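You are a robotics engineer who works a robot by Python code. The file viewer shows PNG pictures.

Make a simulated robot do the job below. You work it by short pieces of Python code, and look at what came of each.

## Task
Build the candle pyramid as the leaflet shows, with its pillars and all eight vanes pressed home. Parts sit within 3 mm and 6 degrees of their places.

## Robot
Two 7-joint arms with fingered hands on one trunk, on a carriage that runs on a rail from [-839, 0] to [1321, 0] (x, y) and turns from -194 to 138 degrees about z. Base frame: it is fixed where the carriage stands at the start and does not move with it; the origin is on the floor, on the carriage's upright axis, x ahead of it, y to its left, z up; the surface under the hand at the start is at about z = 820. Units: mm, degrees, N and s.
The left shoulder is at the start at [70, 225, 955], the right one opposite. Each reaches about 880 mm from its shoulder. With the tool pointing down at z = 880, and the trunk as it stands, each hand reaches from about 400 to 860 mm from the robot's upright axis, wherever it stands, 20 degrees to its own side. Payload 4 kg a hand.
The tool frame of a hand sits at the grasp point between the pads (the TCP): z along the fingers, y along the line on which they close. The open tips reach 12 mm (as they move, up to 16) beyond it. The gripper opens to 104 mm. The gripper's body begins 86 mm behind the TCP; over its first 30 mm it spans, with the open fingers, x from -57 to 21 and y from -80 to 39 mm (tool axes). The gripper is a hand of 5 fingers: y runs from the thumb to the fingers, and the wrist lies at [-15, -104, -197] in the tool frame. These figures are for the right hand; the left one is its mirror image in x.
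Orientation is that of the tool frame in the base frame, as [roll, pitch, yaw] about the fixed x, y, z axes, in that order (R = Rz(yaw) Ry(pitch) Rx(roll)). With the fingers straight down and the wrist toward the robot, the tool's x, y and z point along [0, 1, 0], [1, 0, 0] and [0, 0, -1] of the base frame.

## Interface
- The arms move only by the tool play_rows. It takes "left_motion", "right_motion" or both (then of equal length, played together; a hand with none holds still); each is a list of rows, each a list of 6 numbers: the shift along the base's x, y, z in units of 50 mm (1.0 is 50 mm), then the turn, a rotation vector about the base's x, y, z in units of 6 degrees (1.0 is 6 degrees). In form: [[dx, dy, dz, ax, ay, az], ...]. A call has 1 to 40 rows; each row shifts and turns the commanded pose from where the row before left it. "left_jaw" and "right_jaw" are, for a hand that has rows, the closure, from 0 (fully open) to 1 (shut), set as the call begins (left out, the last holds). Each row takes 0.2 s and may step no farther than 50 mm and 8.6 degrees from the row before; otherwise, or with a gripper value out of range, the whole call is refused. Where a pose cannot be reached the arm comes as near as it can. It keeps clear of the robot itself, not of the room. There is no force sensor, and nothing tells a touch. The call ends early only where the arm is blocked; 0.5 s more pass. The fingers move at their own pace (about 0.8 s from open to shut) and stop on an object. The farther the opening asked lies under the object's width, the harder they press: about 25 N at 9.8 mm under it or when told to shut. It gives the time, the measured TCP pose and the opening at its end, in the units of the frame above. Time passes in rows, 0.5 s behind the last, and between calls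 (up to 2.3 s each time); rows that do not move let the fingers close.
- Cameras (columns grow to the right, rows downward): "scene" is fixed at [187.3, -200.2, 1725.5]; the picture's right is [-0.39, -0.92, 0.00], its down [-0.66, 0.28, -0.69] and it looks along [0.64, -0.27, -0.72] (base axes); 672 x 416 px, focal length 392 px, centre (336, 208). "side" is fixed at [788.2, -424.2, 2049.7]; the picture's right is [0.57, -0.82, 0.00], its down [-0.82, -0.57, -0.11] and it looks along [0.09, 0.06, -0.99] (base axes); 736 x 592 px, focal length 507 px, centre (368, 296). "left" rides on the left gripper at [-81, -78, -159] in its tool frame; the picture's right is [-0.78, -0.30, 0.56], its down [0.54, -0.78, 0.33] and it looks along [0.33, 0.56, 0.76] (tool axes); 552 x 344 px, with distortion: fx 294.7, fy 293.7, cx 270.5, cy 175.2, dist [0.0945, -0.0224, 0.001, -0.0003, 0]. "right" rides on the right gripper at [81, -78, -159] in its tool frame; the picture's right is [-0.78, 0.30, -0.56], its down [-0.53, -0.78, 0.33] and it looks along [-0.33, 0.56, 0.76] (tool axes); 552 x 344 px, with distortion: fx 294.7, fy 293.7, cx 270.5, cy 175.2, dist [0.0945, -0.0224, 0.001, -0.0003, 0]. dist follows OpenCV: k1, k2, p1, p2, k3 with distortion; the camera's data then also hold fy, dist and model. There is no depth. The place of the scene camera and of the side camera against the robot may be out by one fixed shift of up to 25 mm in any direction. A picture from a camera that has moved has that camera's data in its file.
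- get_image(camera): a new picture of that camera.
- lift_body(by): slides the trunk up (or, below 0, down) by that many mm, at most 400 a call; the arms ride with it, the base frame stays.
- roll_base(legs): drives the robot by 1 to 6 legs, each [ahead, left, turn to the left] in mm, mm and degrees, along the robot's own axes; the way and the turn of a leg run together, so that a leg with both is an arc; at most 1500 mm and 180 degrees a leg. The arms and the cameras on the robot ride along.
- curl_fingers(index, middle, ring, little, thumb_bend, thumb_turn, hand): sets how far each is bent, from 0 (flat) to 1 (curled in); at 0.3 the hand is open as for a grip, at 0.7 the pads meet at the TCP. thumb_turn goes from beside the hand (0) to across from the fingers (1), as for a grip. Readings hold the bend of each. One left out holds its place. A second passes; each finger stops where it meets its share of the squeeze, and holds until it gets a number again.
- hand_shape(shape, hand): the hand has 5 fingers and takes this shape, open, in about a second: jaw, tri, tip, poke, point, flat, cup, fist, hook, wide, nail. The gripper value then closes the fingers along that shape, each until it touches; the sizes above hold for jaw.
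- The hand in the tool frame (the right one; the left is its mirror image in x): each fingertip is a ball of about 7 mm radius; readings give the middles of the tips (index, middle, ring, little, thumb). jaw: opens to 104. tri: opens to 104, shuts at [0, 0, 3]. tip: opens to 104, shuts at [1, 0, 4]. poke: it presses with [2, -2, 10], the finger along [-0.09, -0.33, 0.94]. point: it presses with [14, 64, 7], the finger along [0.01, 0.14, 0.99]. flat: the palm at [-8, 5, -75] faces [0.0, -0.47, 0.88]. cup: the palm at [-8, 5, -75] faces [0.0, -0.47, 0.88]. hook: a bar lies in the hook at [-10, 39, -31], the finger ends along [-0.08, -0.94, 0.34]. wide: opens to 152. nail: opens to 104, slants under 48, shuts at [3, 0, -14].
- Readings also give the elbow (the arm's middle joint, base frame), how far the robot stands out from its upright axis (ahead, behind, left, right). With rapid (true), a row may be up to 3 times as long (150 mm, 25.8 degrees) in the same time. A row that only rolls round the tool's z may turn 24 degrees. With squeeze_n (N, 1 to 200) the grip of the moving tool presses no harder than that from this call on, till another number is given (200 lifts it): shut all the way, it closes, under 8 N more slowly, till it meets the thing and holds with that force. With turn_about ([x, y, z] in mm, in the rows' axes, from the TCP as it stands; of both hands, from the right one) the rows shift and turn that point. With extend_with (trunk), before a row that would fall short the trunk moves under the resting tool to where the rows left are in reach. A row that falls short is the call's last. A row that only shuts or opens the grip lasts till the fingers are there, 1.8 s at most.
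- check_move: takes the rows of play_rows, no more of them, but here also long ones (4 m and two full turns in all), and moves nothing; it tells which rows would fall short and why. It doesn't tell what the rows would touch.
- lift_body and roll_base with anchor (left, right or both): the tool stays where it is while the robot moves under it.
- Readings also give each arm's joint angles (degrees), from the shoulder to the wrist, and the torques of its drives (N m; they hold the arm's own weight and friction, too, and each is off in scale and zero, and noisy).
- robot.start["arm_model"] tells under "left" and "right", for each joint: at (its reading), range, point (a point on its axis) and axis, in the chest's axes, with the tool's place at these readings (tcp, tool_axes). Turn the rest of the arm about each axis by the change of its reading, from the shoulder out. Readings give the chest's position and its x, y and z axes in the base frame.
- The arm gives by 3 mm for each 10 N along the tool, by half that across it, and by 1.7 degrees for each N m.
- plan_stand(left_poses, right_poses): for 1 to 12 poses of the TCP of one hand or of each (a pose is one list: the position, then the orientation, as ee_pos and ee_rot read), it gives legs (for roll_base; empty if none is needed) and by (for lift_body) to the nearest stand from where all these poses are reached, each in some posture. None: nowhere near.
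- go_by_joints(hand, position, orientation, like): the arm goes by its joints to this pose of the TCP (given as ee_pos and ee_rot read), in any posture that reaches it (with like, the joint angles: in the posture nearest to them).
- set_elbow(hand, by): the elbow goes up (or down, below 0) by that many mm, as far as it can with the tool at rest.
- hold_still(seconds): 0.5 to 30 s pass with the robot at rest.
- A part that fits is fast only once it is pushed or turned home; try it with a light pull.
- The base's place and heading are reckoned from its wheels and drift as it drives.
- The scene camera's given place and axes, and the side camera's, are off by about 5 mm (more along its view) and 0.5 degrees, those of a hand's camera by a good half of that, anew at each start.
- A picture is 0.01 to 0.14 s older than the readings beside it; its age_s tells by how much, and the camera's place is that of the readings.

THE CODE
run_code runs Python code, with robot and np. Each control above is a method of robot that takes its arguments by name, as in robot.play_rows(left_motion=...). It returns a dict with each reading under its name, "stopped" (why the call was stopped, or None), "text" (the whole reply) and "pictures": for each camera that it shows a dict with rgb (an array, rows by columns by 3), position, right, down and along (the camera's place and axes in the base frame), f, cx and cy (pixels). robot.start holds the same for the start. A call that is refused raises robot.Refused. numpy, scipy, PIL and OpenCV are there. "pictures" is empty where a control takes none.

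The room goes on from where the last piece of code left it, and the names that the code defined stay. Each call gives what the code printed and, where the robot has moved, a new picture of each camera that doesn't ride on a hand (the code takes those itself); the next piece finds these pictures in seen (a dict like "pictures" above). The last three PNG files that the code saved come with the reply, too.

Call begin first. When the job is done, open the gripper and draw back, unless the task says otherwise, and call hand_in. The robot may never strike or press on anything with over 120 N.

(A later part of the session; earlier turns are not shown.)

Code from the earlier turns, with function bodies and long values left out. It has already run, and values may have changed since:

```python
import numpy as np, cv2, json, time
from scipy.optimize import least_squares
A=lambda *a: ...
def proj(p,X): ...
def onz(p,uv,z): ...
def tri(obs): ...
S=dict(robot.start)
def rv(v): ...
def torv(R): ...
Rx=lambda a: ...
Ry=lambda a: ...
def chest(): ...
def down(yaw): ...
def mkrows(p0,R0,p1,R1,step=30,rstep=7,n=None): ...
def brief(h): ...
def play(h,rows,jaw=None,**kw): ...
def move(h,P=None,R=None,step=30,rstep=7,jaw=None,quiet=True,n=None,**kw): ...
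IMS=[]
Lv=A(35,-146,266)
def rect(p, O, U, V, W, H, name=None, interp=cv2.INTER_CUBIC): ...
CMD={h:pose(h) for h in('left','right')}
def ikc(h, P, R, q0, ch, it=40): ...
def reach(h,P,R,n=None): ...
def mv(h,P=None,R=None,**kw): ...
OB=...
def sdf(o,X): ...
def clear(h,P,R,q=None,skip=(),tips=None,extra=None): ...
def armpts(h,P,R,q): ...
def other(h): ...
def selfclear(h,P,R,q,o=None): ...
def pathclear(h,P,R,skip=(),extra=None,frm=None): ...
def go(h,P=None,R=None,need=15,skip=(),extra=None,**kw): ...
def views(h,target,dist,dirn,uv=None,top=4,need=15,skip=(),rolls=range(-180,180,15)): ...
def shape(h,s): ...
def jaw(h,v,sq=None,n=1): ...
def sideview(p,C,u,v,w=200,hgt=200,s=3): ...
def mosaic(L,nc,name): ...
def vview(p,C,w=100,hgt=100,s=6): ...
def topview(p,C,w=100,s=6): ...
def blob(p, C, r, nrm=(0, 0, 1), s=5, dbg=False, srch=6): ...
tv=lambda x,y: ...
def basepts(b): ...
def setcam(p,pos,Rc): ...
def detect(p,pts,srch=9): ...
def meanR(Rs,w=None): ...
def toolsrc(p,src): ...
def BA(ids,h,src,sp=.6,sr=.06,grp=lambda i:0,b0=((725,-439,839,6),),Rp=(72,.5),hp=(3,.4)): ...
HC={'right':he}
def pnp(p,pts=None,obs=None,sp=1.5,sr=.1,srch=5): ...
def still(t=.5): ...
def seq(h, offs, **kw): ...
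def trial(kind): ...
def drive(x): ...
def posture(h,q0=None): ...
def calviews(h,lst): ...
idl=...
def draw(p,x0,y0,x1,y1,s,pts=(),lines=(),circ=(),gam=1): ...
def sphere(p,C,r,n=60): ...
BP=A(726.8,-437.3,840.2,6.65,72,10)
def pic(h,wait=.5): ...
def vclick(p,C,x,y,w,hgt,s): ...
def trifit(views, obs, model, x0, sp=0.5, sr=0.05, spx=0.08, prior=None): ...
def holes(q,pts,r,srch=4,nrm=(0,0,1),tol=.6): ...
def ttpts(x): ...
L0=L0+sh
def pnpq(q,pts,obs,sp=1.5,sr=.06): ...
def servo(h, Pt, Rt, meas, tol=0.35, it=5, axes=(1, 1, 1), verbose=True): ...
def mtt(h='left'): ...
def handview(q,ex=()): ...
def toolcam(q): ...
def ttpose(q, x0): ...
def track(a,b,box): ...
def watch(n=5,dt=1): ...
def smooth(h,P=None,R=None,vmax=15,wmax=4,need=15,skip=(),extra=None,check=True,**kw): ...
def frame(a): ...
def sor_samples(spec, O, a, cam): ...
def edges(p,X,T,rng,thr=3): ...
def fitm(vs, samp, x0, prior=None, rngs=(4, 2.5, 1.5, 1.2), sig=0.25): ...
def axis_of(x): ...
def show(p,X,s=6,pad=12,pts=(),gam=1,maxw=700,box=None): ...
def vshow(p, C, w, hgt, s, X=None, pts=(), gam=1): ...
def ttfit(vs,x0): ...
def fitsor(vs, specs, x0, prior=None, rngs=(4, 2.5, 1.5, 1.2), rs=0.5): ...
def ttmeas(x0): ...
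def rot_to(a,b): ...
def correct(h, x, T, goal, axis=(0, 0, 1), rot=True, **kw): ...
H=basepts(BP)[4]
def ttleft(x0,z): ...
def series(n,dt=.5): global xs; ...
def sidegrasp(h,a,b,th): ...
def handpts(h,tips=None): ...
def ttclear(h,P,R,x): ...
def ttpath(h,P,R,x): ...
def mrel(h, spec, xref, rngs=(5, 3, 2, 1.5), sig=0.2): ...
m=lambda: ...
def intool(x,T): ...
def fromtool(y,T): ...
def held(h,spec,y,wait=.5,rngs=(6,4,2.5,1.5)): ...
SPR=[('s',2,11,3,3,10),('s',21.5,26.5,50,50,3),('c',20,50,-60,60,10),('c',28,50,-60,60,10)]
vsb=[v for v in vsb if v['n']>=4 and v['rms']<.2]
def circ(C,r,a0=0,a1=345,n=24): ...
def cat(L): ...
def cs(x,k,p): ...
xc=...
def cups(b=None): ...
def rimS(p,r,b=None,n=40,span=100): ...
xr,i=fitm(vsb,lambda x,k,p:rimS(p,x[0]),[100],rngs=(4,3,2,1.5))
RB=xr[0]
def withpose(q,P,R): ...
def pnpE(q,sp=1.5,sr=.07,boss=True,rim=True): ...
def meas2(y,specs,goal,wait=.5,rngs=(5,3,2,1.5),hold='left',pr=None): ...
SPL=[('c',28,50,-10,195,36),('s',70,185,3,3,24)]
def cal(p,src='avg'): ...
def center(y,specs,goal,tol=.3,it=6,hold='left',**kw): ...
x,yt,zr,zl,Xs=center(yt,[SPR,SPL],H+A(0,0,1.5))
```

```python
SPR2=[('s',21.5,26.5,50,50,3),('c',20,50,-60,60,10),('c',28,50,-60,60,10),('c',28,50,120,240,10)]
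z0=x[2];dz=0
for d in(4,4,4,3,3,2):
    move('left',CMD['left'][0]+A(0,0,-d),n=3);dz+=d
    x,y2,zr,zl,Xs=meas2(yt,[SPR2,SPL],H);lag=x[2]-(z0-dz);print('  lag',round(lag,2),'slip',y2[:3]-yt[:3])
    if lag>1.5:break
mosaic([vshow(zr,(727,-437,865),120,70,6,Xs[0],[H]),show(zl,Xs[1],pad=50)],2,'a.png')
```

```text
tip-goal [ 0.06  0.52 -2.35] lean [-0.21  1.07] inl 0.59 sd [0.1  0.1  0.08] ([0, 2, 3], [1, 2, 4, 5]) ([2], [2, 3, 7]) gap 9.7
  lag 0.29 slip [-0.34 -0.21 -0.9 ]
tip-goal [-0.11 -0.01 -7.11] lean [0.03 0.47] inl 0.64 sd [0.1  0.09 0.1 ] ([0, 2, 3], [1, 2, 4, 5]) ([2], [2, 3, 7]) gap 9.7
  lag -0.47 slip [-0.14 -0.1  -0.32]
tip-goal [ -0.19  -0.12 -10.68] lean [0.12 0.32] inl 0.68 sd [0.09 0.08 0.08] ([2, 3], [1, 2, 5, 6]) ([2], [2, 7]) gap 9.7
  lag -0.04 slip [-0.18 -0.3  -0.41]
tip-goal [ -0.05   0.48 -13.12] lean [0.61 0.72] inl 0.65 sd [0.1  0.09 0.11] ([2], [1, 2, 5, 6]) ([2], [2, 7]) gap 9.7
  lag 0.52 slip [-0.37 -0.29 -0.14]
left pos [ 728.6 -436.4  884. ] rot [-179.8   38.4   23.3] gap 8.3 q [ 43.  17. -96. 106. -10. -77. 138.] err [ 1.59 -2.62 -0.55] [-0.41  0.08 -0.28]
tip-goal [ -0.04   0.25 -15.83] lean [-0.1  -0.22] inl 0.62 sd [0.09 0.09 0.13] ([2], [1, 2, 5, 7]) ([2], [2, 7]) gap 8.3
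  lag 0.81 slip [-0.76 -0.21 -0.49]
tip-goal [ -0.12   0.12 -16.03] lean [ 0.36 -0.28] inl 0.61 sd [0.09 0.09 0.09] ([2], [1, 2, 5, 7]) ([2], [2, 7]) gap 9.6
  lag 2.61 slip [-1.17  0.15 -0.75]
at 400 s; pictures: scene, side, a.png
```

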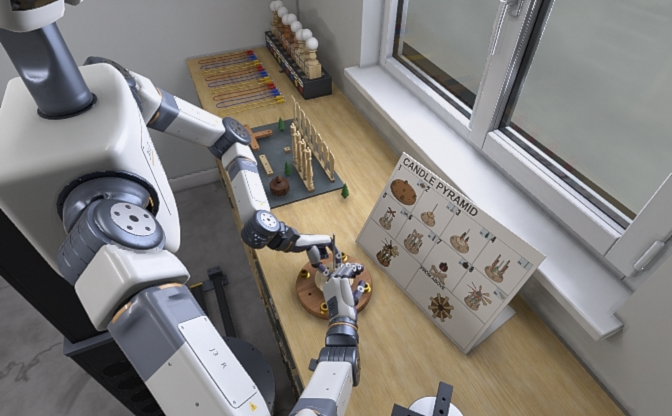

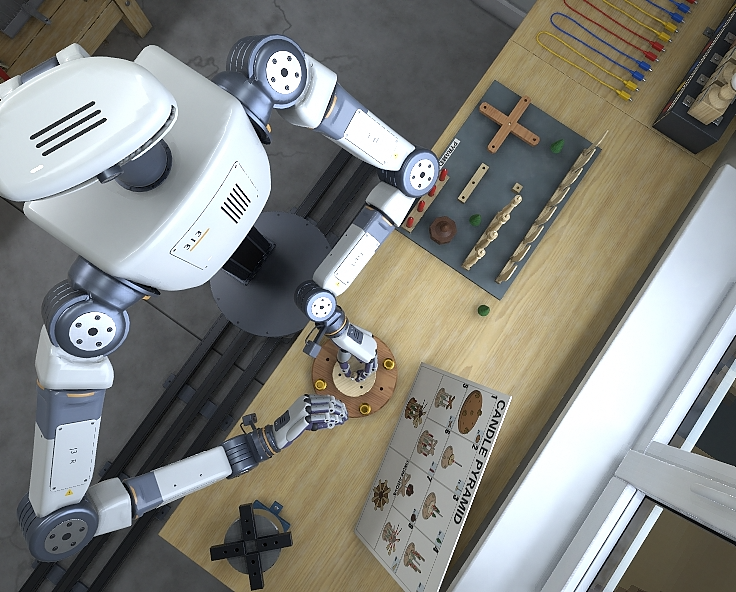

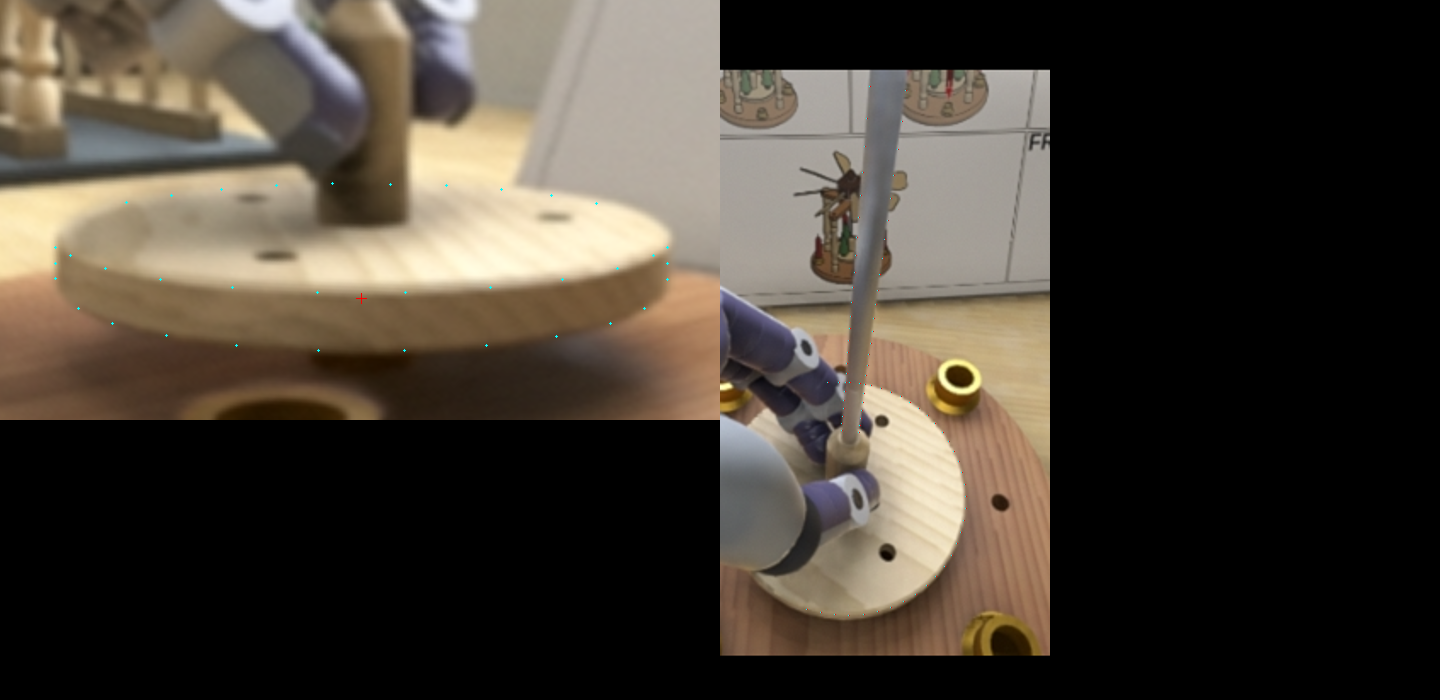

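```python
move('left',CMD['left'][0]+A(0,0,-2),n=2);x,y2,zr,zl,Xs=meas2(y2,[SPR2,SPL],H)
move('left',CMD['left'][0]+A(0,0,3.5),n=2);x,y2,zr,zl,Xs=meas2(y2,[SPR2,SPL],H)
jaw('left',.62);
smooth('left',CMD['left'][0]-70*CMD['left'][1][:,2],check=False,vmax=10)
still();zr=pnpE(pic('right',0));zl=pnpE(pic('left',0))
x,i,Xs=fitsor([zr,zl],[SPR2+[('s',36,55,8,8,8)],[('c',28,50,0,350,36),('s',70,185,3,3,24)]],x);print(x[:3]-H,x[3:],i['inl'],zl['js']);xs=x
mosaic([vshow(zr,(727,-437,885),120,100,6,Xs[0],[H]),show(zl,Xs[1],pad=50)],2,'a.png')
```

```text
left pos [ 728.5 -435.9  883.4] rot [-179.8   38.4   23.3] gap 9.1 q [ 43.  17. -96. 106. -10. -76. 138.] err [ 1.49 -2.12  2.85] [-0.41  0.08 -0.28]
tip-goal [ -0.17   0.19 -15.85] lean [0.93 0.15] inl 0.68 sd [0.09 0.1  0.1 ] ([2], [1, 2, 5, 7]) ([2], [2, 7]) gap 9.7
tip-goal [ -0.2    0.16 -15.83] lean [1.18 0.85] inl 0.64 sd [0.09 0.09 0.12] ([2], [1, 2, 5, 7]) ([2], [2, 7]) gap 9.3
[ -0.14   0.27 -15.4 ] [0.28 0.42] 0.77 ([2, 3], [0, 1, 2, 6])
at 407 s; pictures: scene, side, a.png
```

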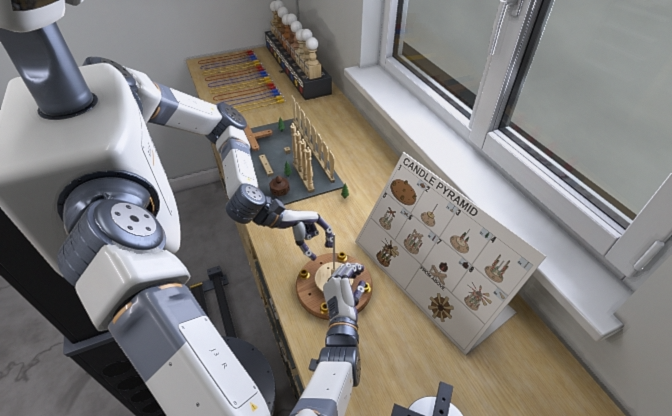

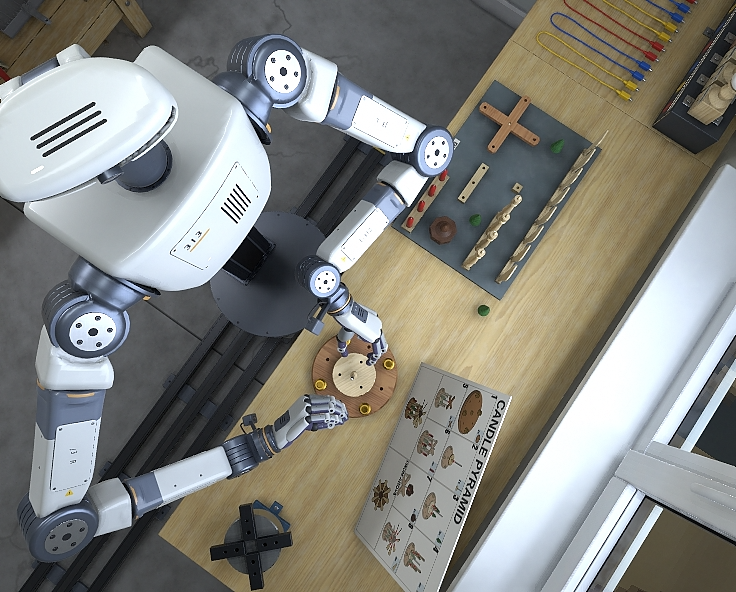

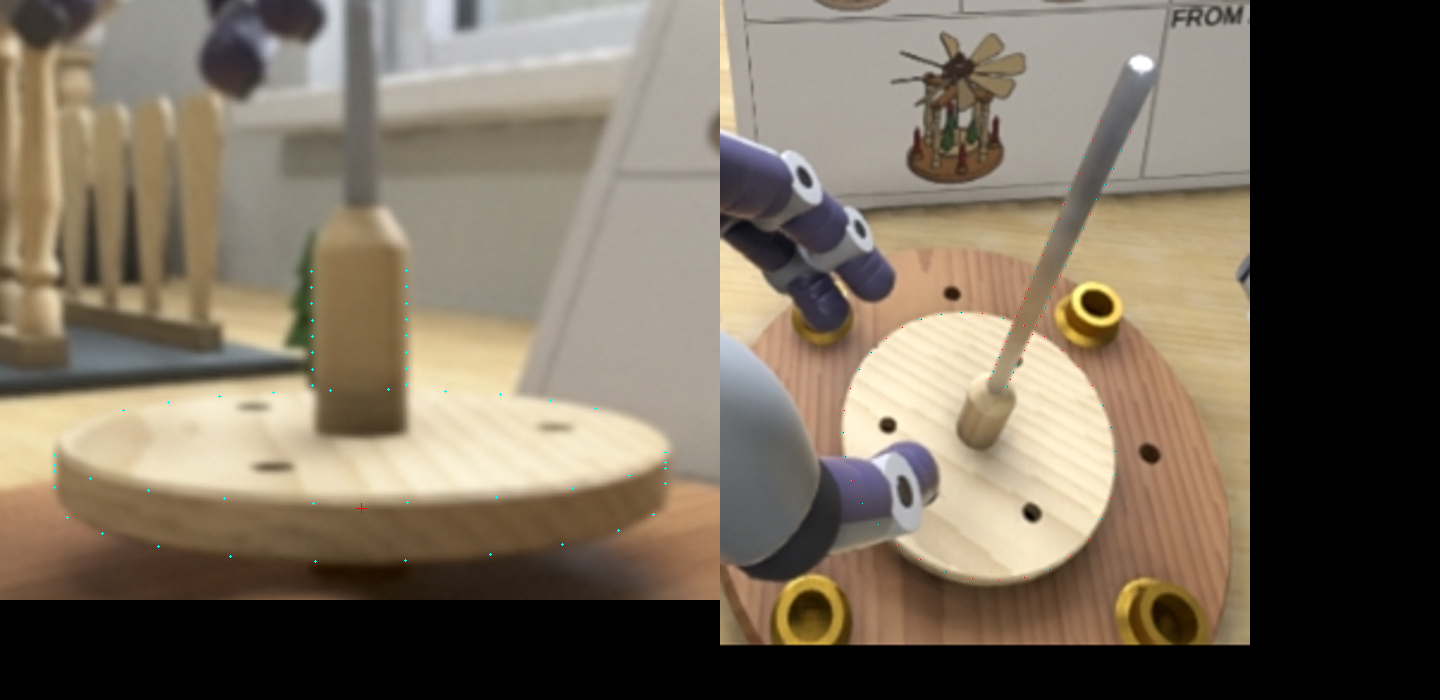

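```python
OB['tt']=('c',BP[0],BP[1],51,863);OB['sleeve']=('c',BP[0],BP[1],9,900);OB['shaft']=('c',BP[0],BP[1],4,1034)
for j,c in enumerate(cups()):OB['cup%d'%j]=('c',c[0],c[1],14,857)
smooth('left',CMD['left'][0]-50*CMD['left'][1][:,2],need=5)
go('left',(900,-430,1080),down(-90),quiet=False)
T1=A(1018,-594,820);V=[]
for P,R in[((985,-590,960),down(-80)),((975,-580,925),Ry(-25)@down(-40)),((1010,-560,940),Rx(-25)@down(-120))]:
    try: go('left',P,R,need=20)
    except RuntimeError as e: print(str(e)[:200]);continue
    V.append(pic('left'));print(brief('left'))
q20=cal(IMS[20])
mosaic([vview(q,T1+A(0,0,35),60,90,7) for q in V+[q20]],4,'a.png')
```

```text
left pos [ 899.9 -431.8 1078.3] rot [-179.7   -0.1   -0.1] gap 39.2 q [ 77.  36. -86. 134.  43. -98.  92.] err [-0.1 -1.8 -1.7] [ 0.3 -0.1 -0.1]
left pos [ 985.7 -591.9  957.2] rot [-179.8    0.2    9.5] gap 39.2 q [ 69.  40. -90. 100.  35. -71.  81.] err [ 0.7 -1.9 -2.8] [ 0.16  0.23 -0.5 ]
left pos [ 986.  -592.   957.1] rot [-179.9    0.2    9.5] gap 39.2 q [ 69.  40. -90. 100.  35. -71.  81.]
left pos [ 975.6 -582.8  923.8] rot [160.4 -15.6  52.7] gap 39.2 q [  63.   12.  -94.   76.   21. -112.  108.] err [ 0.6 -2.8 -1.2] [-0.1   0.14 -0.03]
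left pos [ 975.6 -582.8  923.7] rot [160.4 -15.7  52.6] gap 39.2 q [  63.   12.  -94.   76.   21. -112.  108.]
path clearance (np.float64(19.4), 'pillars') self 138.4
at 415 s; pictures: scene, side, a.png
```

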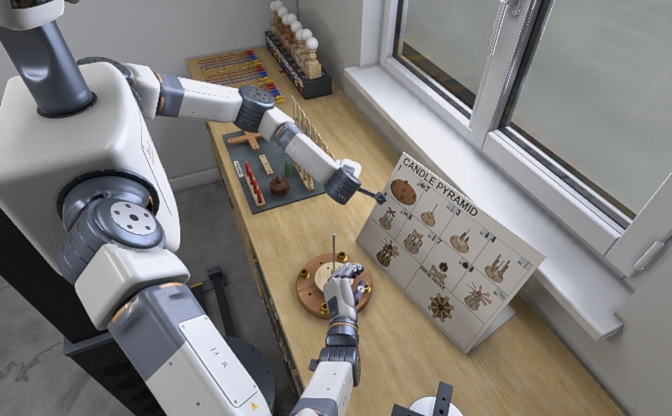

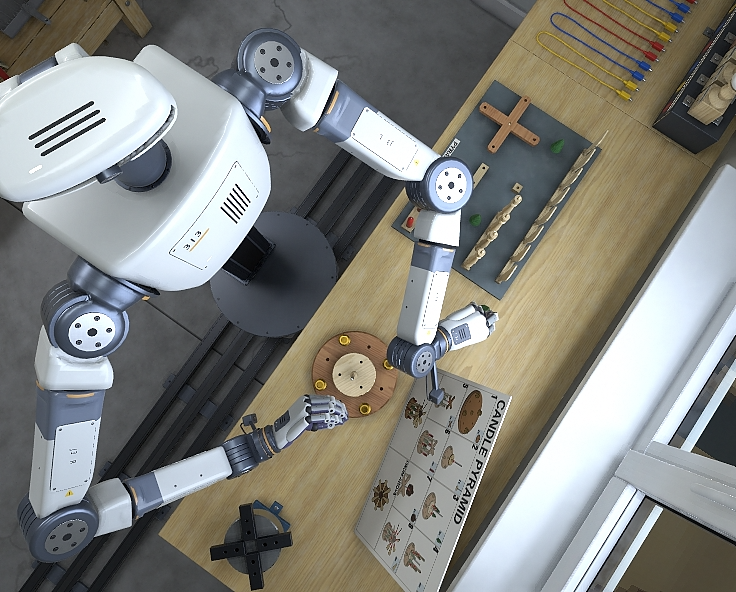

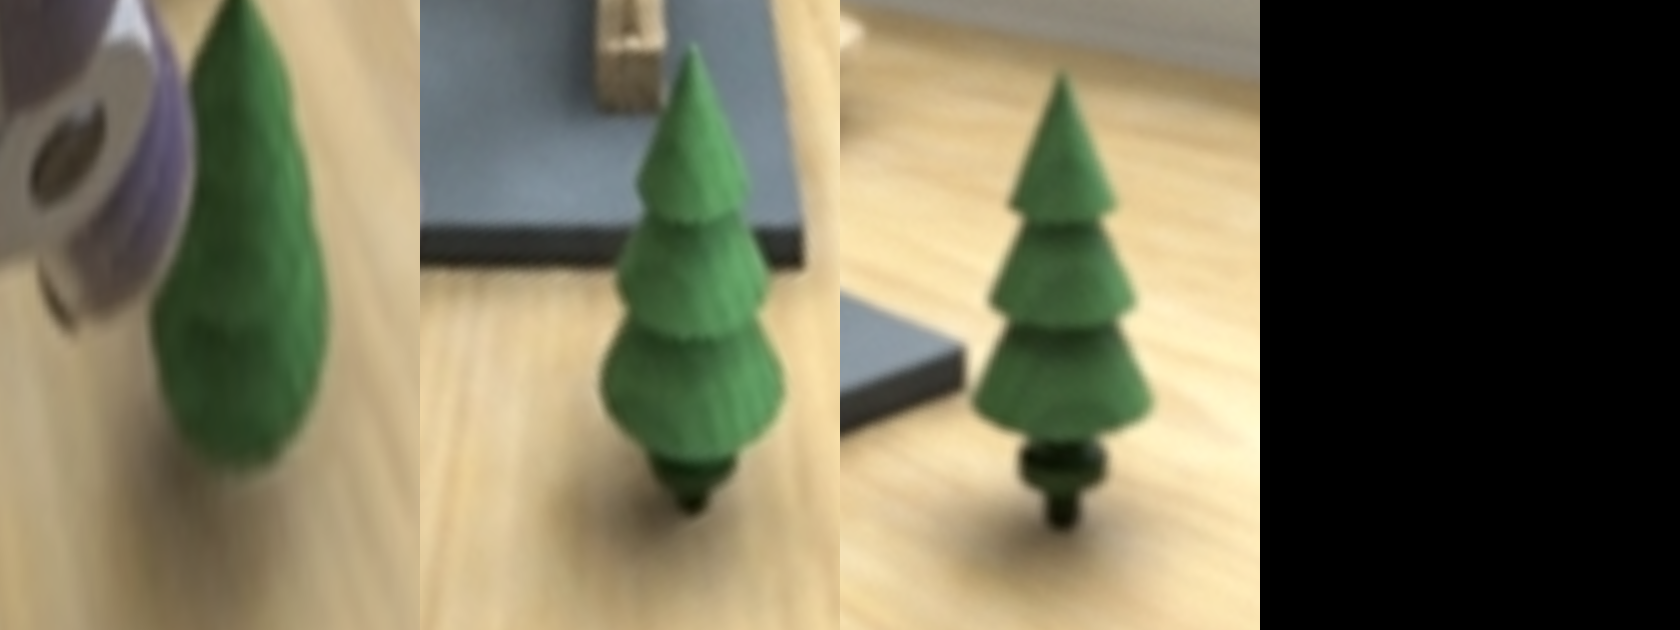

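```python
def treespec(t,low=True):
    # t: z1,r1,k1, z2,r2,k2, z3,r3, apex, rpeg, zfl, rfl
    z1,r1,k1,z2,r2,k2,z3,r3,za,rp,zf,rf=t;k3=r3/(za-z3)
    sp=[('s',z1+1,z1+8,r1-k1,r1-8*k1,6),('s',z2+1,z2+8,r2-k2,r2-8*k2,6),('s',z3+1,za-3,r3-k3,3*k3,10),('c',z1,r1,-80,80,12),('c',z2,r2,-80,80,10),('c',z3,r3,-80,80,8)]
    if low: sp+=[('s',1,3.5,rp,rp,3),('c',0,rp-.5,-50,50,4),('c',zf,rf,-85,85,8)]
    return sp
t0=[18.5,13,.42,33,10.6,.42,46.5,7.7,66,2.6,8,6.3]
X0,e=tri([(V[1],vclick(V[1],T1+A(0,0,35),692-420,43,60,90,7)),(V[0],vclick(V[0],T1+A(0,0,35),237,-15,60,90,7)),(q20,vclick(q20,T1+A(0,0,35),1063-840,72,60,90,7))]);print(X0,e)
vs=[V[1],q20]
def samp(x,k,p): return sor_samples(treespec(x[3:15]),x[:3]+(x[15:18] if k else 0),A(0,0,1),p['position'])
x0=np.r_[X0-A(0,0,66),t0,0,0,0]
xt_,i=fitm(vs,samp,x0,lambda x:np.r_[x[15:18]/1.5,(x[2]-822)/3],rngs=(4,3,2,1.5,1.2));print(xt_,i);TREE=xt_[3:15]
mosaic([vshow(p,T1+A(0,0,35),60,90,8,samp(xt_,k,p)[0]) for k,p in enumerate(vs)],2,'a.png')
```

```text
[1024.73 -602.71  888.25] [array([1.3, 1.2]), array([-0.6, -0.7]), array([ 1. , -0.8])]
[1024.76 -603.12  822.02   18.3    13.5     0.45   33.3    11.2     0.46   47.48    8.13   68.53    2.62    7.33    6.56    0.63   -0.6    -2.35] {'inl': 0.88, 'sd': array([2.04, 0.08, 1.84, 0.27, 0.15, 0.02, 0.37, 0.14, 0.02, 0.49, 0.12, 0.76, 0.09, 0.28, 0.18, 0.85, 1.48, 0.89])}
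at 415 s; pictures: a.png
```

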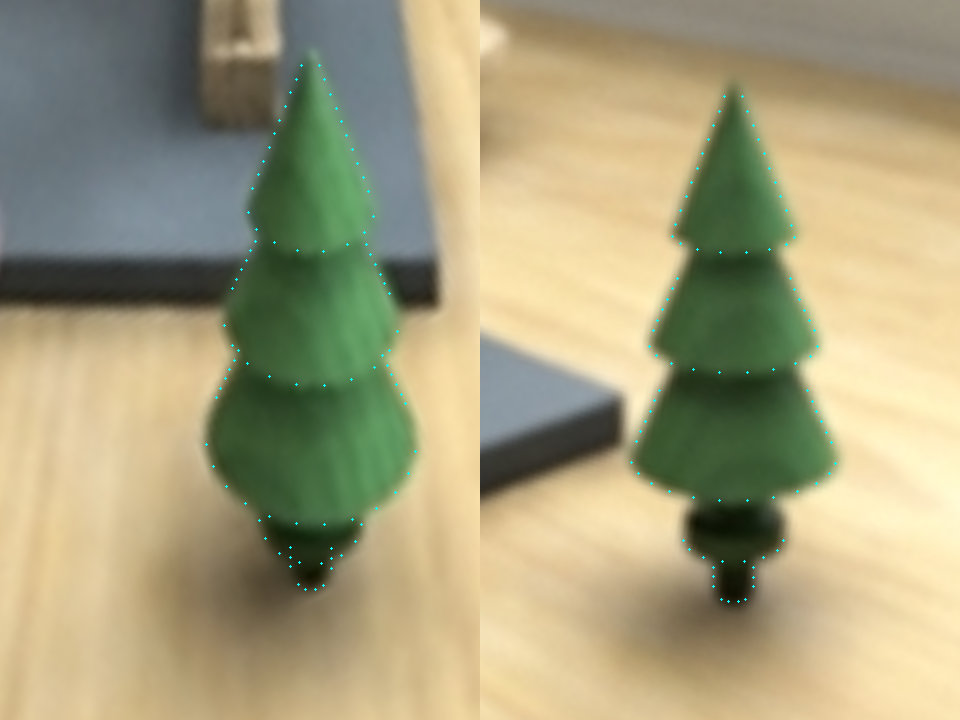

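```python
ZT=820.3
xt_,i=fitm(vs,samp,xt_,lambda x:np.r_[x[15:18]/1.5,(x[2]-ZT)/.2],rngs=(2,1.5,1.2));TREE=xt_[3:15];print(xt_)
def topspec():
    z1,r1,k1,z2,r2,k2,z3,r3,za,rp,zf,rf=TREE;k3=r3/(za-z3)
    return [('s',z3+1,za-4,r3-k3,4*k3,10),('c',z1,r1,-115,115,24),('c',z2,r2,85,115,4),('c',z2,r2,-115,-85,4),('s',z2+1,z2+6,r2-k2,r2-6*k2,3)]
def mstand(h,spec,xref,rngs=(6,4,2.5,1.5),sz=.05):
    # hand pose relative to an upright part standing at a known height
    q=pic(h);x,i,Xs=fitsor([q],[spec],xref+np.r_[DXS[0],0,0],lambda x:np.r_[(x[3:5]-xref[3:5])/.1,(x[2]-xref[2])/sz],rngs=rngs,rs=.2)
    DXS[0]=x[:3]-xref[:3]
    z=dict(q);z['T']=(q['T'][0]+xref[:3]-x[:3],q['T'][1]);z['n']=i['inl'];z['X']=Xs[0];z['q']=q;z['x']=x;return z
DXS=[np.zeros(3)]
xtr=np.r_[xt_[:3],0,0];OB['t1']=('c',xtr[0],xtr[1],14,890)
Rg=down(-70);Pg=xtr[:3]+A(0,0,32)-Rg@A(0,.7,0)
go('left',CMD['left'][0]+A(0,0,50));jaw('left',.55,sq=8)
go('left',Pg+A(0,0,90),Rg,quiet=False)
m=lambda:mstand('left',topspec(),xtr)
go('left',Pg+A(0,0,50),Rg,need=5)
z=servo('left',Pg+A(0,0,50),Rg,m,tol=1,it=3);a_=show(z['q'],z['X'],pad=30)
print(pathclear('left',Pg,Rg,skip=('t1',)))
mosaic([a_],1,'a.png')
```

```text
[1026.65 -603.2   820.3    18.47   13.63    0.45   33.61   11.31    0.46   47.94    8.21   69.19    2.65    7.43    6.63    0.36   -2.11   -1.76]
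left pos [ 977.6 -581.6  974.3] rot [160.4 -15.6  52.6] gap 39.2 q [  72.   14.  -99.   83.   31. -115.  111.] err [ 2.6 -1.6 -0.7] [-0.1   0.14 -0.13]
left pos [1028.4 -605.   942. ] rot [-179.9    0.    19.6] gap 45.8 q [ 71.  40. -95.  96.  35. -70.  89.] err [ 1.99 -2.46 -0.3 ] [ 0.09  0.03 -0.4 ]
servo 0 [-2.15  3.05  0.66] [-0.07  0.02  0.31] 0.93
left pos [1026.1 -601.5  900.5] rot [179.9  -0.1  20.3] gap 45.8 q [ 68.  39. -97.  93.  32. -67.  92.] err [ 1.84 -2.01 -2.46] [ 0.01 -0.15 -0.01]
servo 1 [-1.08 -0.02  0.84] [ 0.    0.06 -0.19] 0.93
left pos [1024.7 -602.2  904.3] rot [179.9  -0.1  20.2] gap 45.8 q [ 68.  38. -97.  93.  32. -68.  92.] err [ 1.52 -2.69  0.5 ] [ 0.01 -0.21  0.08]
servo 2 [ 0.77  0.34 -1.41] [ 0.04  0.05 -0.22] 0.95
((np.float64(2.2), 'vanes'), np.float64(252.9))
at 422 s; pictures: scene, side, a.png
```

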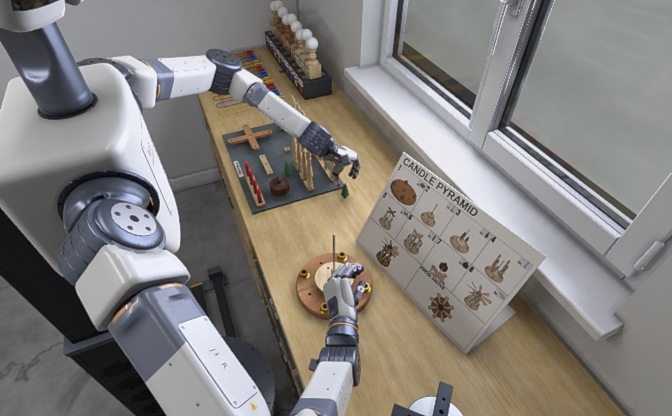

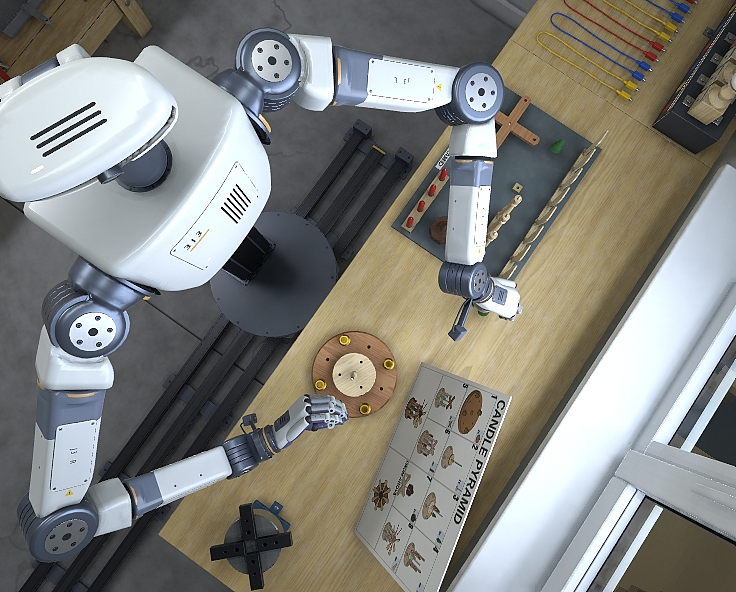

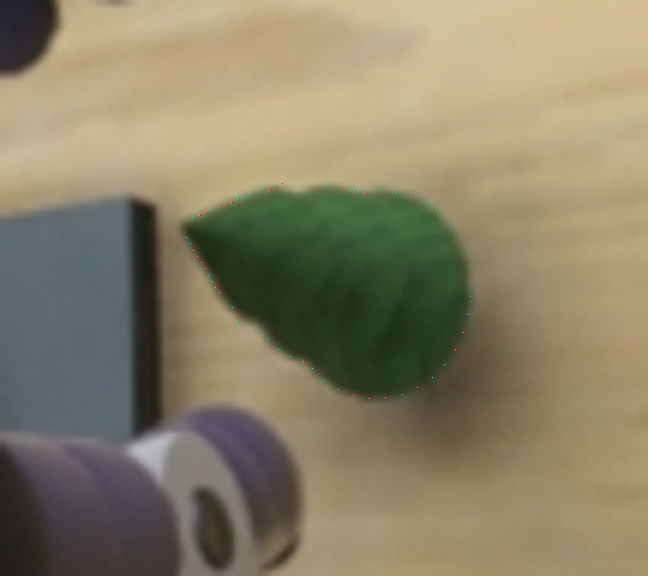

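```python
q9,q10,q21=cal(IMS[9]),cal(IMS[10]),cal(IMS[21])
# vane 1 corners
print(tri([(q9,(815/2.5,338/2.5)),(q20,(684/2.5,155/2.5))]))
print('rack end',onz(V[1],vclick(V[1],T1+A(0,0,35),630-420,110,60,90,7),828))
Y=-603
mosaic([rect(q9,(1080,Y,820),(300,0,0),(0,0,140),1200,560),rect(q10,(1250,Y,820),(300,0,0),(0,0,140),1200,560)],1,'a.png')
mosaic([cv2.resize(V[1]['rgb'],None,fx=2,fy=2,interpolation=cv2.INTER_CUBIC)],1,'b.png')
```

```text
(array([1094.6 , -591.08,  945.34]), [array([-0.6, -1.4]), array([-1.4, -1.6])])
rack end [1106.18 -593.26  828.  ]
at 422 s; pictures: a.png, b.png
```

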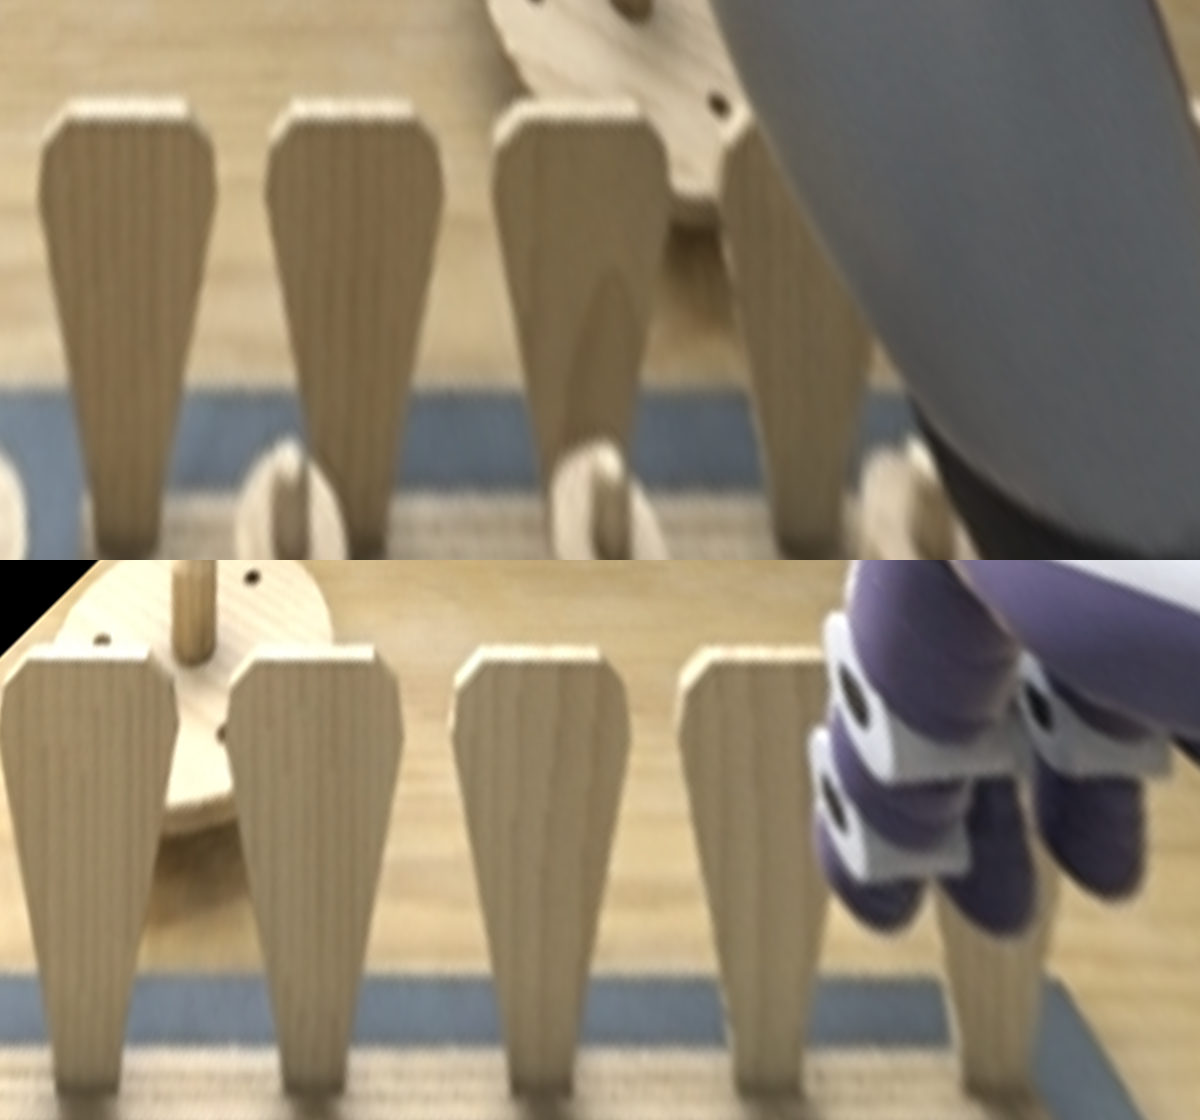

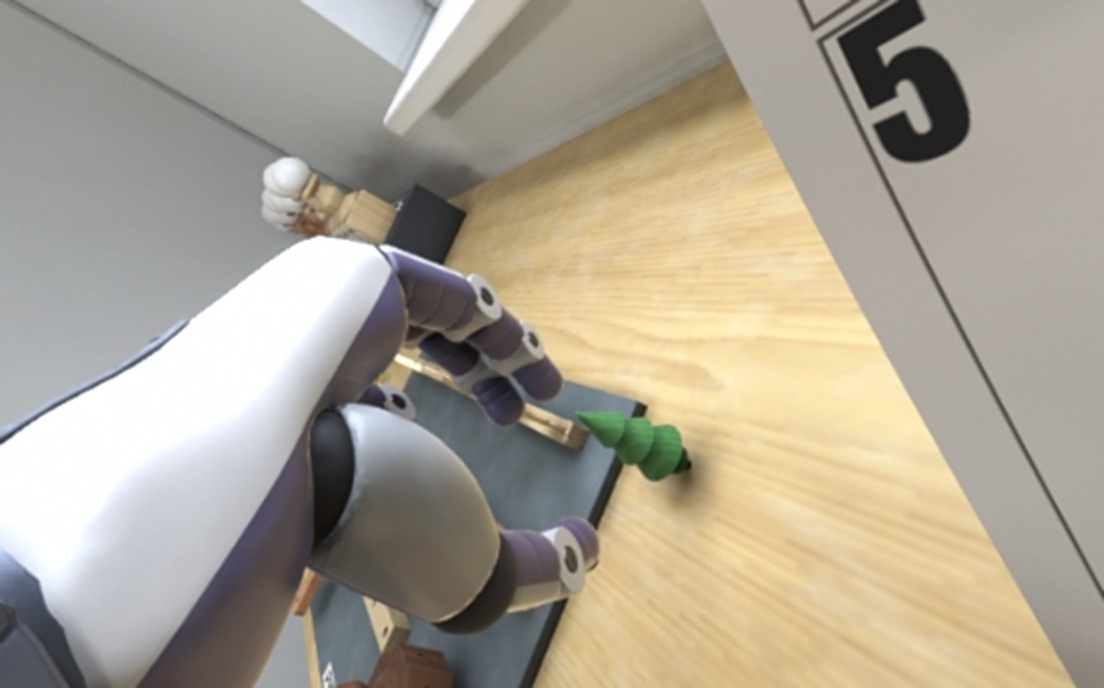

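```python
for k in('vanes','pillars'):OB.pop(k,None)
for j in range(8):
    x=1112+56.3*j;OB['v%d'%j]=('b',(x-23,-598,890),(x+23,-589,947));OB['vl%d'%j]=('b',(x-17,-601,800),(x+17,-586,890))
pt=[tri([(q9,A(u)/2.5),(cal(IMS[6]),A(v)/2)])[0] for u,v in[((902,375),(846,412)),((812,481),(792,465)),((730,577),(743,518)),((651,672),(694,571))]];print(np.array(pt))
for j,P in enumerate(pt):OB['p%d'%j]=('c',P[0],P[1],12,1008)
jaw('left',.62)
for y in range(-100,1,10):
    R=down(y);P=xtr[:3]+A(0,0,32);q,m_=ikc('left',P,R,S['left_joint angles'],None,it=8);print(y,clear('left',P,R,q,skip=('t1','table')),round(m_))
```

```text
[[1096.12 -507.13 1004.73]
 [1142.92 -509.18 1000.05]
 [1188.82 -507.89 1001.76]
 [1236.98 -508.77  998.31]]
-100 (np.float64(-6.8), 'p0') 58
-90 (np.float64(4.7), 'p0') 57
-80 (np.float64(3.9), 'v0') 56
-70 (np.float64(2.5), 'v0') 49
-60 (np.float64(0.6), 'v0') 43
-50 (np.float64(0.2), 'v0') 39
-40 (np.float64(3.0), 'v0') 34
-30 (np.float64(6.7), 'v0') 31
-20 (np.float64(8.3), 'v0') 29
-10 (np.float64(3.2), 'v0') 27
0 (np.float64(2.2), 'v0') 23
at 423 s; pictures: scene, side
```

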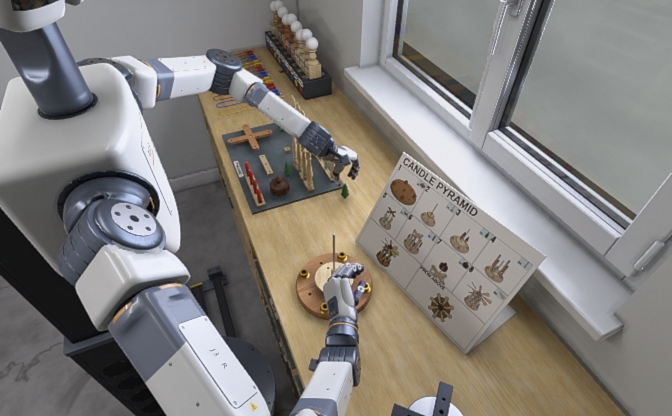

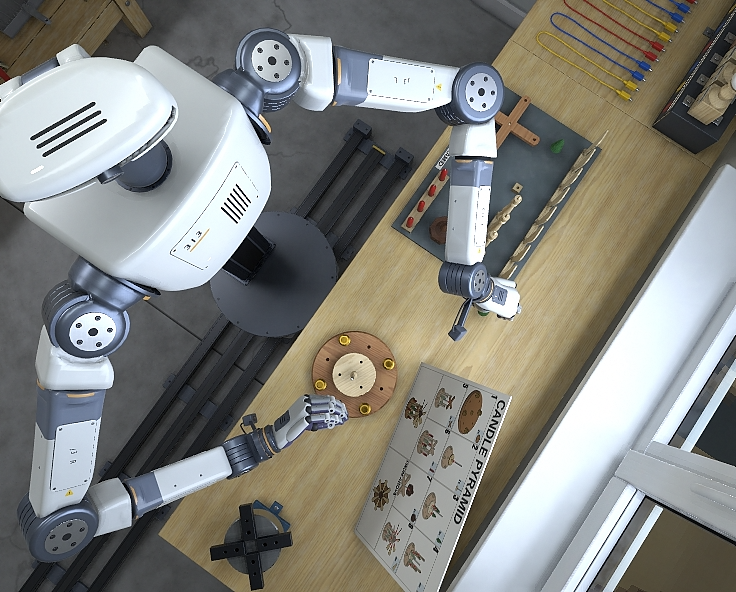

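```python
def clears(h,P,R,q=None,n=4,skip=()):
    o=[]
    for k in OB:
        if k not in skip:o.append((float(clear(h,P,R,q,skip=[j for j in OB if j!=k])[0]),k))
    return sorted(o)[:n]
print(tri([(cal(IMS[7]),(222/2,426/2)),(cal(IMS[23]),(804-552,122)),(cal(IMS[27]),(1353-1104,464-344))]),tri([(cal(IMS[7]),(434/2,176/2)),(cal(IMS[23]),(1069-552,2))]),L0,L0+Lv)
Rg=down(-27);Pg=xtr[:3]+A(0,0,32)-Rg@A(0,.7,0);q,m_=ikc('left',Pg,Rg,S['left_joint angles'],None,it=8);print(clears('left',Pg,Rg,q,6))
```

```text
(array([ 839.54, -553.01,  823.24]), [array([-0.8, -0.4]), array([0.1, 0.2]), array([0.6, 0.6])]) (array([ 871.65, -711.79, 1076.21]), [array([3.3, 1.1]), array([-4., -3.])]) [ 839. -553.  820.] [ 874. -699. 1086.]
[(2.2, 't1'), (7.6, 'v0'), (16.9, 'vl0'), (19.8, 'table'), (21.9, 'leaf'), (46.6, 'p0')]
at 423 s; pictures: none, as the robot has not moved
```

```python
def servo(h,Pt,Rt,meas,tol=.35,it=5,axes=(1,1,1),verbose=True):
    for k in range(it):
        q=meas();P,R=q['T'];e=(A(Pt)-P)*A(axes);w=torv(Rt@R.T)
        if verbose:print('servo',k,e,w,q.get('n'))
        if np.linalg.norm(e)<tol or k==it-1: return q
        if np.linalg.norm(e)>8: raise RuntimeError('servo error large')
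        w=w if np.linalg.norm(w)>.5 else 0*w
        p0,R0=CMD[h];play(h,mkrows(p0,R0,p0+e*(1 if np.linalg.norm(e)>1.5 else .7),rv(w)@R0))
off=CMD['left'][0]-z['T'][0]
go('left',Pg+off+A(0,0,60),Rg,need=5)
z=servo('left',Pg+A(0,0,60),Rg,m,tol=1,it=3,axes=(1,1,.6))
smooth('left',CMD['left'][0]+A(0,0,-35),check=False,vmax=8)
z=servo('left',Pg+A(0,0,25),Rg,m,tol=.9,it=3,axes=(1,1,.6))
smooth('left',CMD['left'][0]+A(0,0,-25),check=False,vmax=6)
z=servo('left',Pg,Rg,m,tol=.7,it=4,axes=(1,1,.6))
mosaic([show(z['q'],z['X'],pad=40)],1,'a.png')
```

```text
servo 0 [-0.58 -0.26  0.6 ] [-0.08 -0.26  0.4 ] 0.95
left pos [1025.2 -603.3  875. ] rot [-179.8    0.    62.6] gap 39.4 q [ 63.  25. -90.  77.  36. -92. 121.] err [ 1.64 -3.79 -2.39]
Traceback (most recent call last):
  File "code70", line 13, in <module>
    smooth('left',CMD['left'][0]+A(0,0,-35),check=False,vmax=8)
    ~~~~~~^^^^^^^^^^^^^^^^^^^^^^^^^^^^^^^^^^^^^^^^^^^^^^^^^^^^^
  File "code40", line 13, in smooth
    if r['stopped'] or np.linalg.norm(e)>4.5: print(brief(h),'err',e);raise RuntimeError('off '+str(r['stopped']))
                                                                      ^^^^^^^^^^^^^^^^^^^^^^^^^^^^^^^^^^^^^^^^^^^^
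RuntimeError: off None
at 427 s; pictures: scene, side
```

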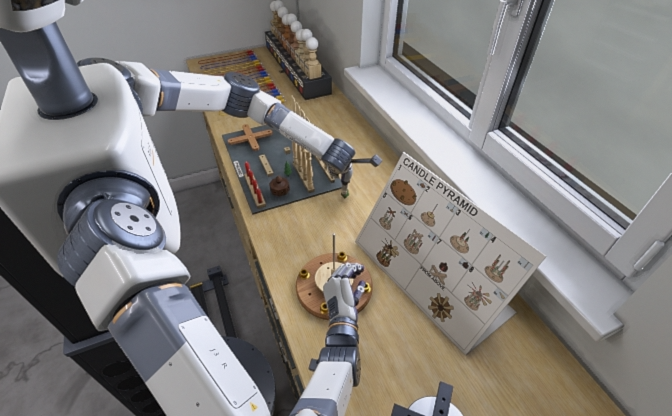

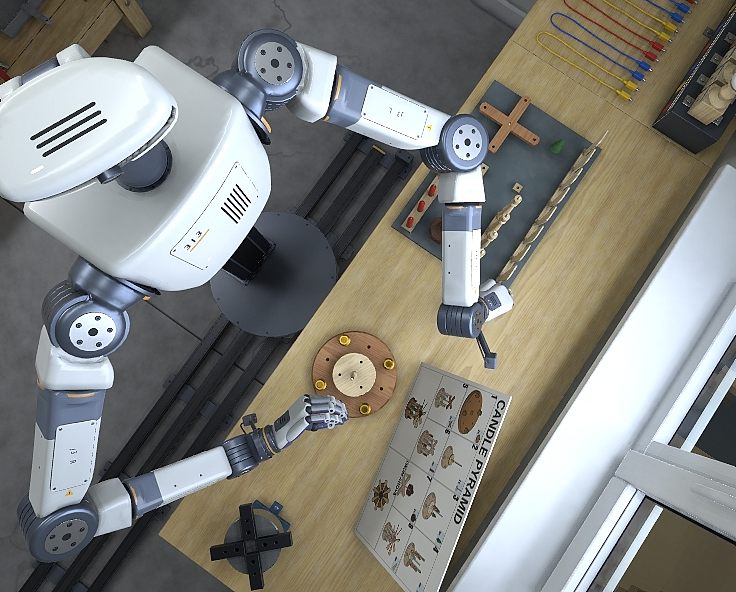

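```python
def rezero(h,n=8):
    L=[p for p in IMS if p['cam']==h][-n:];e=np.mean([toolsrc(p,'avg')[0]-p['cmd'][0] for p in L],0);CMD[h]=(CMD[h][0]+e,CMD[h][1]);print('rezero',e)
rezero('left')
z=servo('left',Pg+A(0,0,25),Rg,m,tol=.9,it=3,axes=(1,1,.6))
smooth('left',CMD['left'][0]+A(0,0,-25),check=False,vmax=6)
z=servo('left',Pg,Rg,m,tol=.7,it=4,axes=(1,1,.6))
mosaic([show(z['q'],z['X'],pad=40)],1,'a.png')
```

```text
rezero [ 1.54 -2.56 -1.02]
servo 0 [-0.82 -0.05  1.22] [-0.09 -0.21  0.43] 0.88
servo 1 [-0.78  0.07  0.31] [-0.03 -0.28  0.43] 0.86
servo 0 [0.03 0.08 0.29] [-0.07 -0.18  0.42] 0.9
at 431 s; pictures: scene, side, a.png
```

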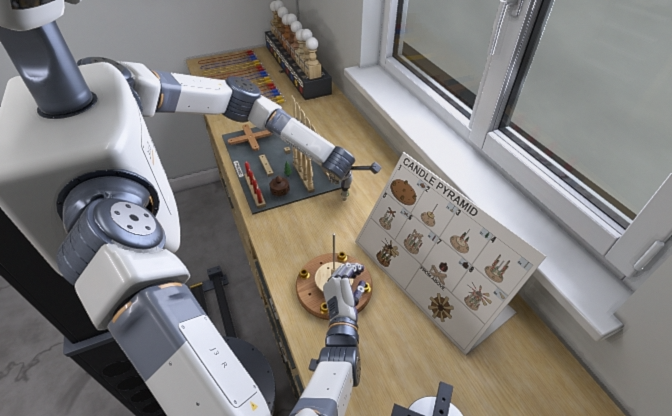

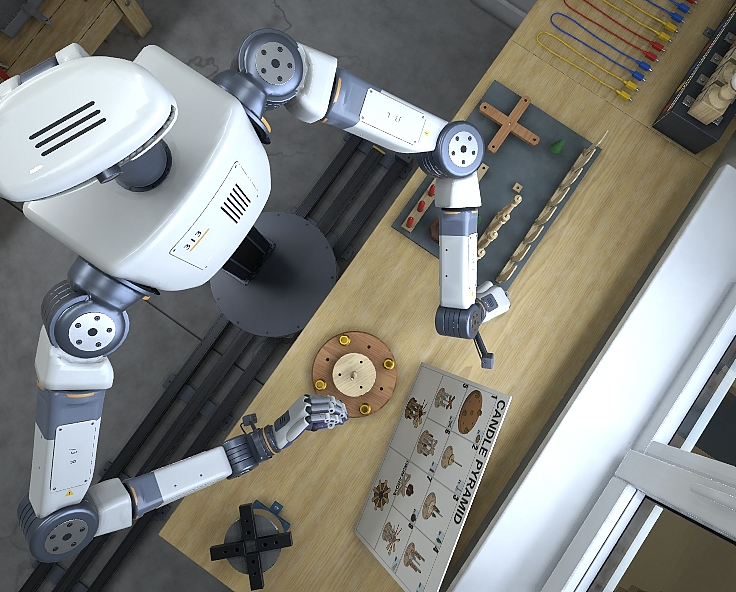

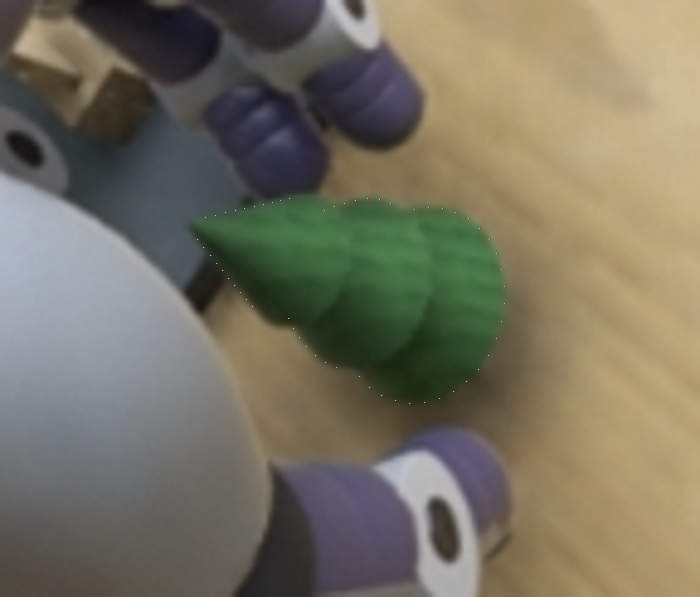

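```python
yt=intool(xtr,z['T']);print(yt)
def heldspec():
    z1,r1,k1,z2,r2,k2,z3,r3,za,rp,zf,rf=TREE;k3=r3/(za-z3)
    return [('s',z3+1,za-4,r3-k3,4*k3,10),('c',z1,r1,-100,100,24),('c',z2,r2,-100,100,20),('c',z3,r3,-100,100,14)]
jaw('left',.72,sq=7);yt,q,X=held('left',heldspec(),yt)
jaw('left',1,sq=7);yt,q,X=held('left',heldspec(),yt,1);a_=show(q,X,pad=30)
jaw('left',1,sq=10);yt,q,X=held('left',heldspec(),yt,1)
smooth('left',CMD['left'][0]+A(0,0,15),check=False,vmax=5)
for k in range(3): yt,q,X=held('left',heldspec(),yt,1)
mosaic([a_,show(q,X,pad=30)],2,'a.png')
```

```text
[ 0.11  0.8  31.52 -0.   -0.   -1.  ]
432.0 [ 0.27  0.83 31.34] [  -1.1   -1.  -100. ] 0.86 30.1 [ -9.2  21.    4.2   7.6  22.3   3.7   0.6 -21.4   2.7]
434.3 [ 1.52  0.56 29.44] [ -6.9   2.2 -99.7] 0.68 19.4 [ -9.3  16.6   4.2   7.4  17.2   2.4   0.1 -16.    4.3]
435.7 [ 2.96  1.45 32.64] [ -5.2   4.6 -99.8] 0.74 20.1 [ -7.8  17.    3.9   9.2  16.1   3.5  -0.8 -15.7   2. ]
438.0 [ 1.2   0.75 32.41] [ -1.8   4.1 -99.9] 0.83 18.4 [ -9.5  16.2   4.6   9.2  16.1   3.5   0.8 -16.4   3.3]
439.0 [ 1.3   0.8  32.58] [ -1.8   4.2 -99.9] 0.85 18.4 [ -9.5  16.2   4.6   9.2  16.1   3.5   0.8 -16.4   3.3]
440.0 [ 1.3   0.96 32.61] [ -2.1   3.9 -99.9] 0.82 19.3 [ -9.5  16.2   4.6   9.2  16.1   3.5  -0.3 -16.1   1.4]
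at 440 s; pictures: scene, side, a.png
```

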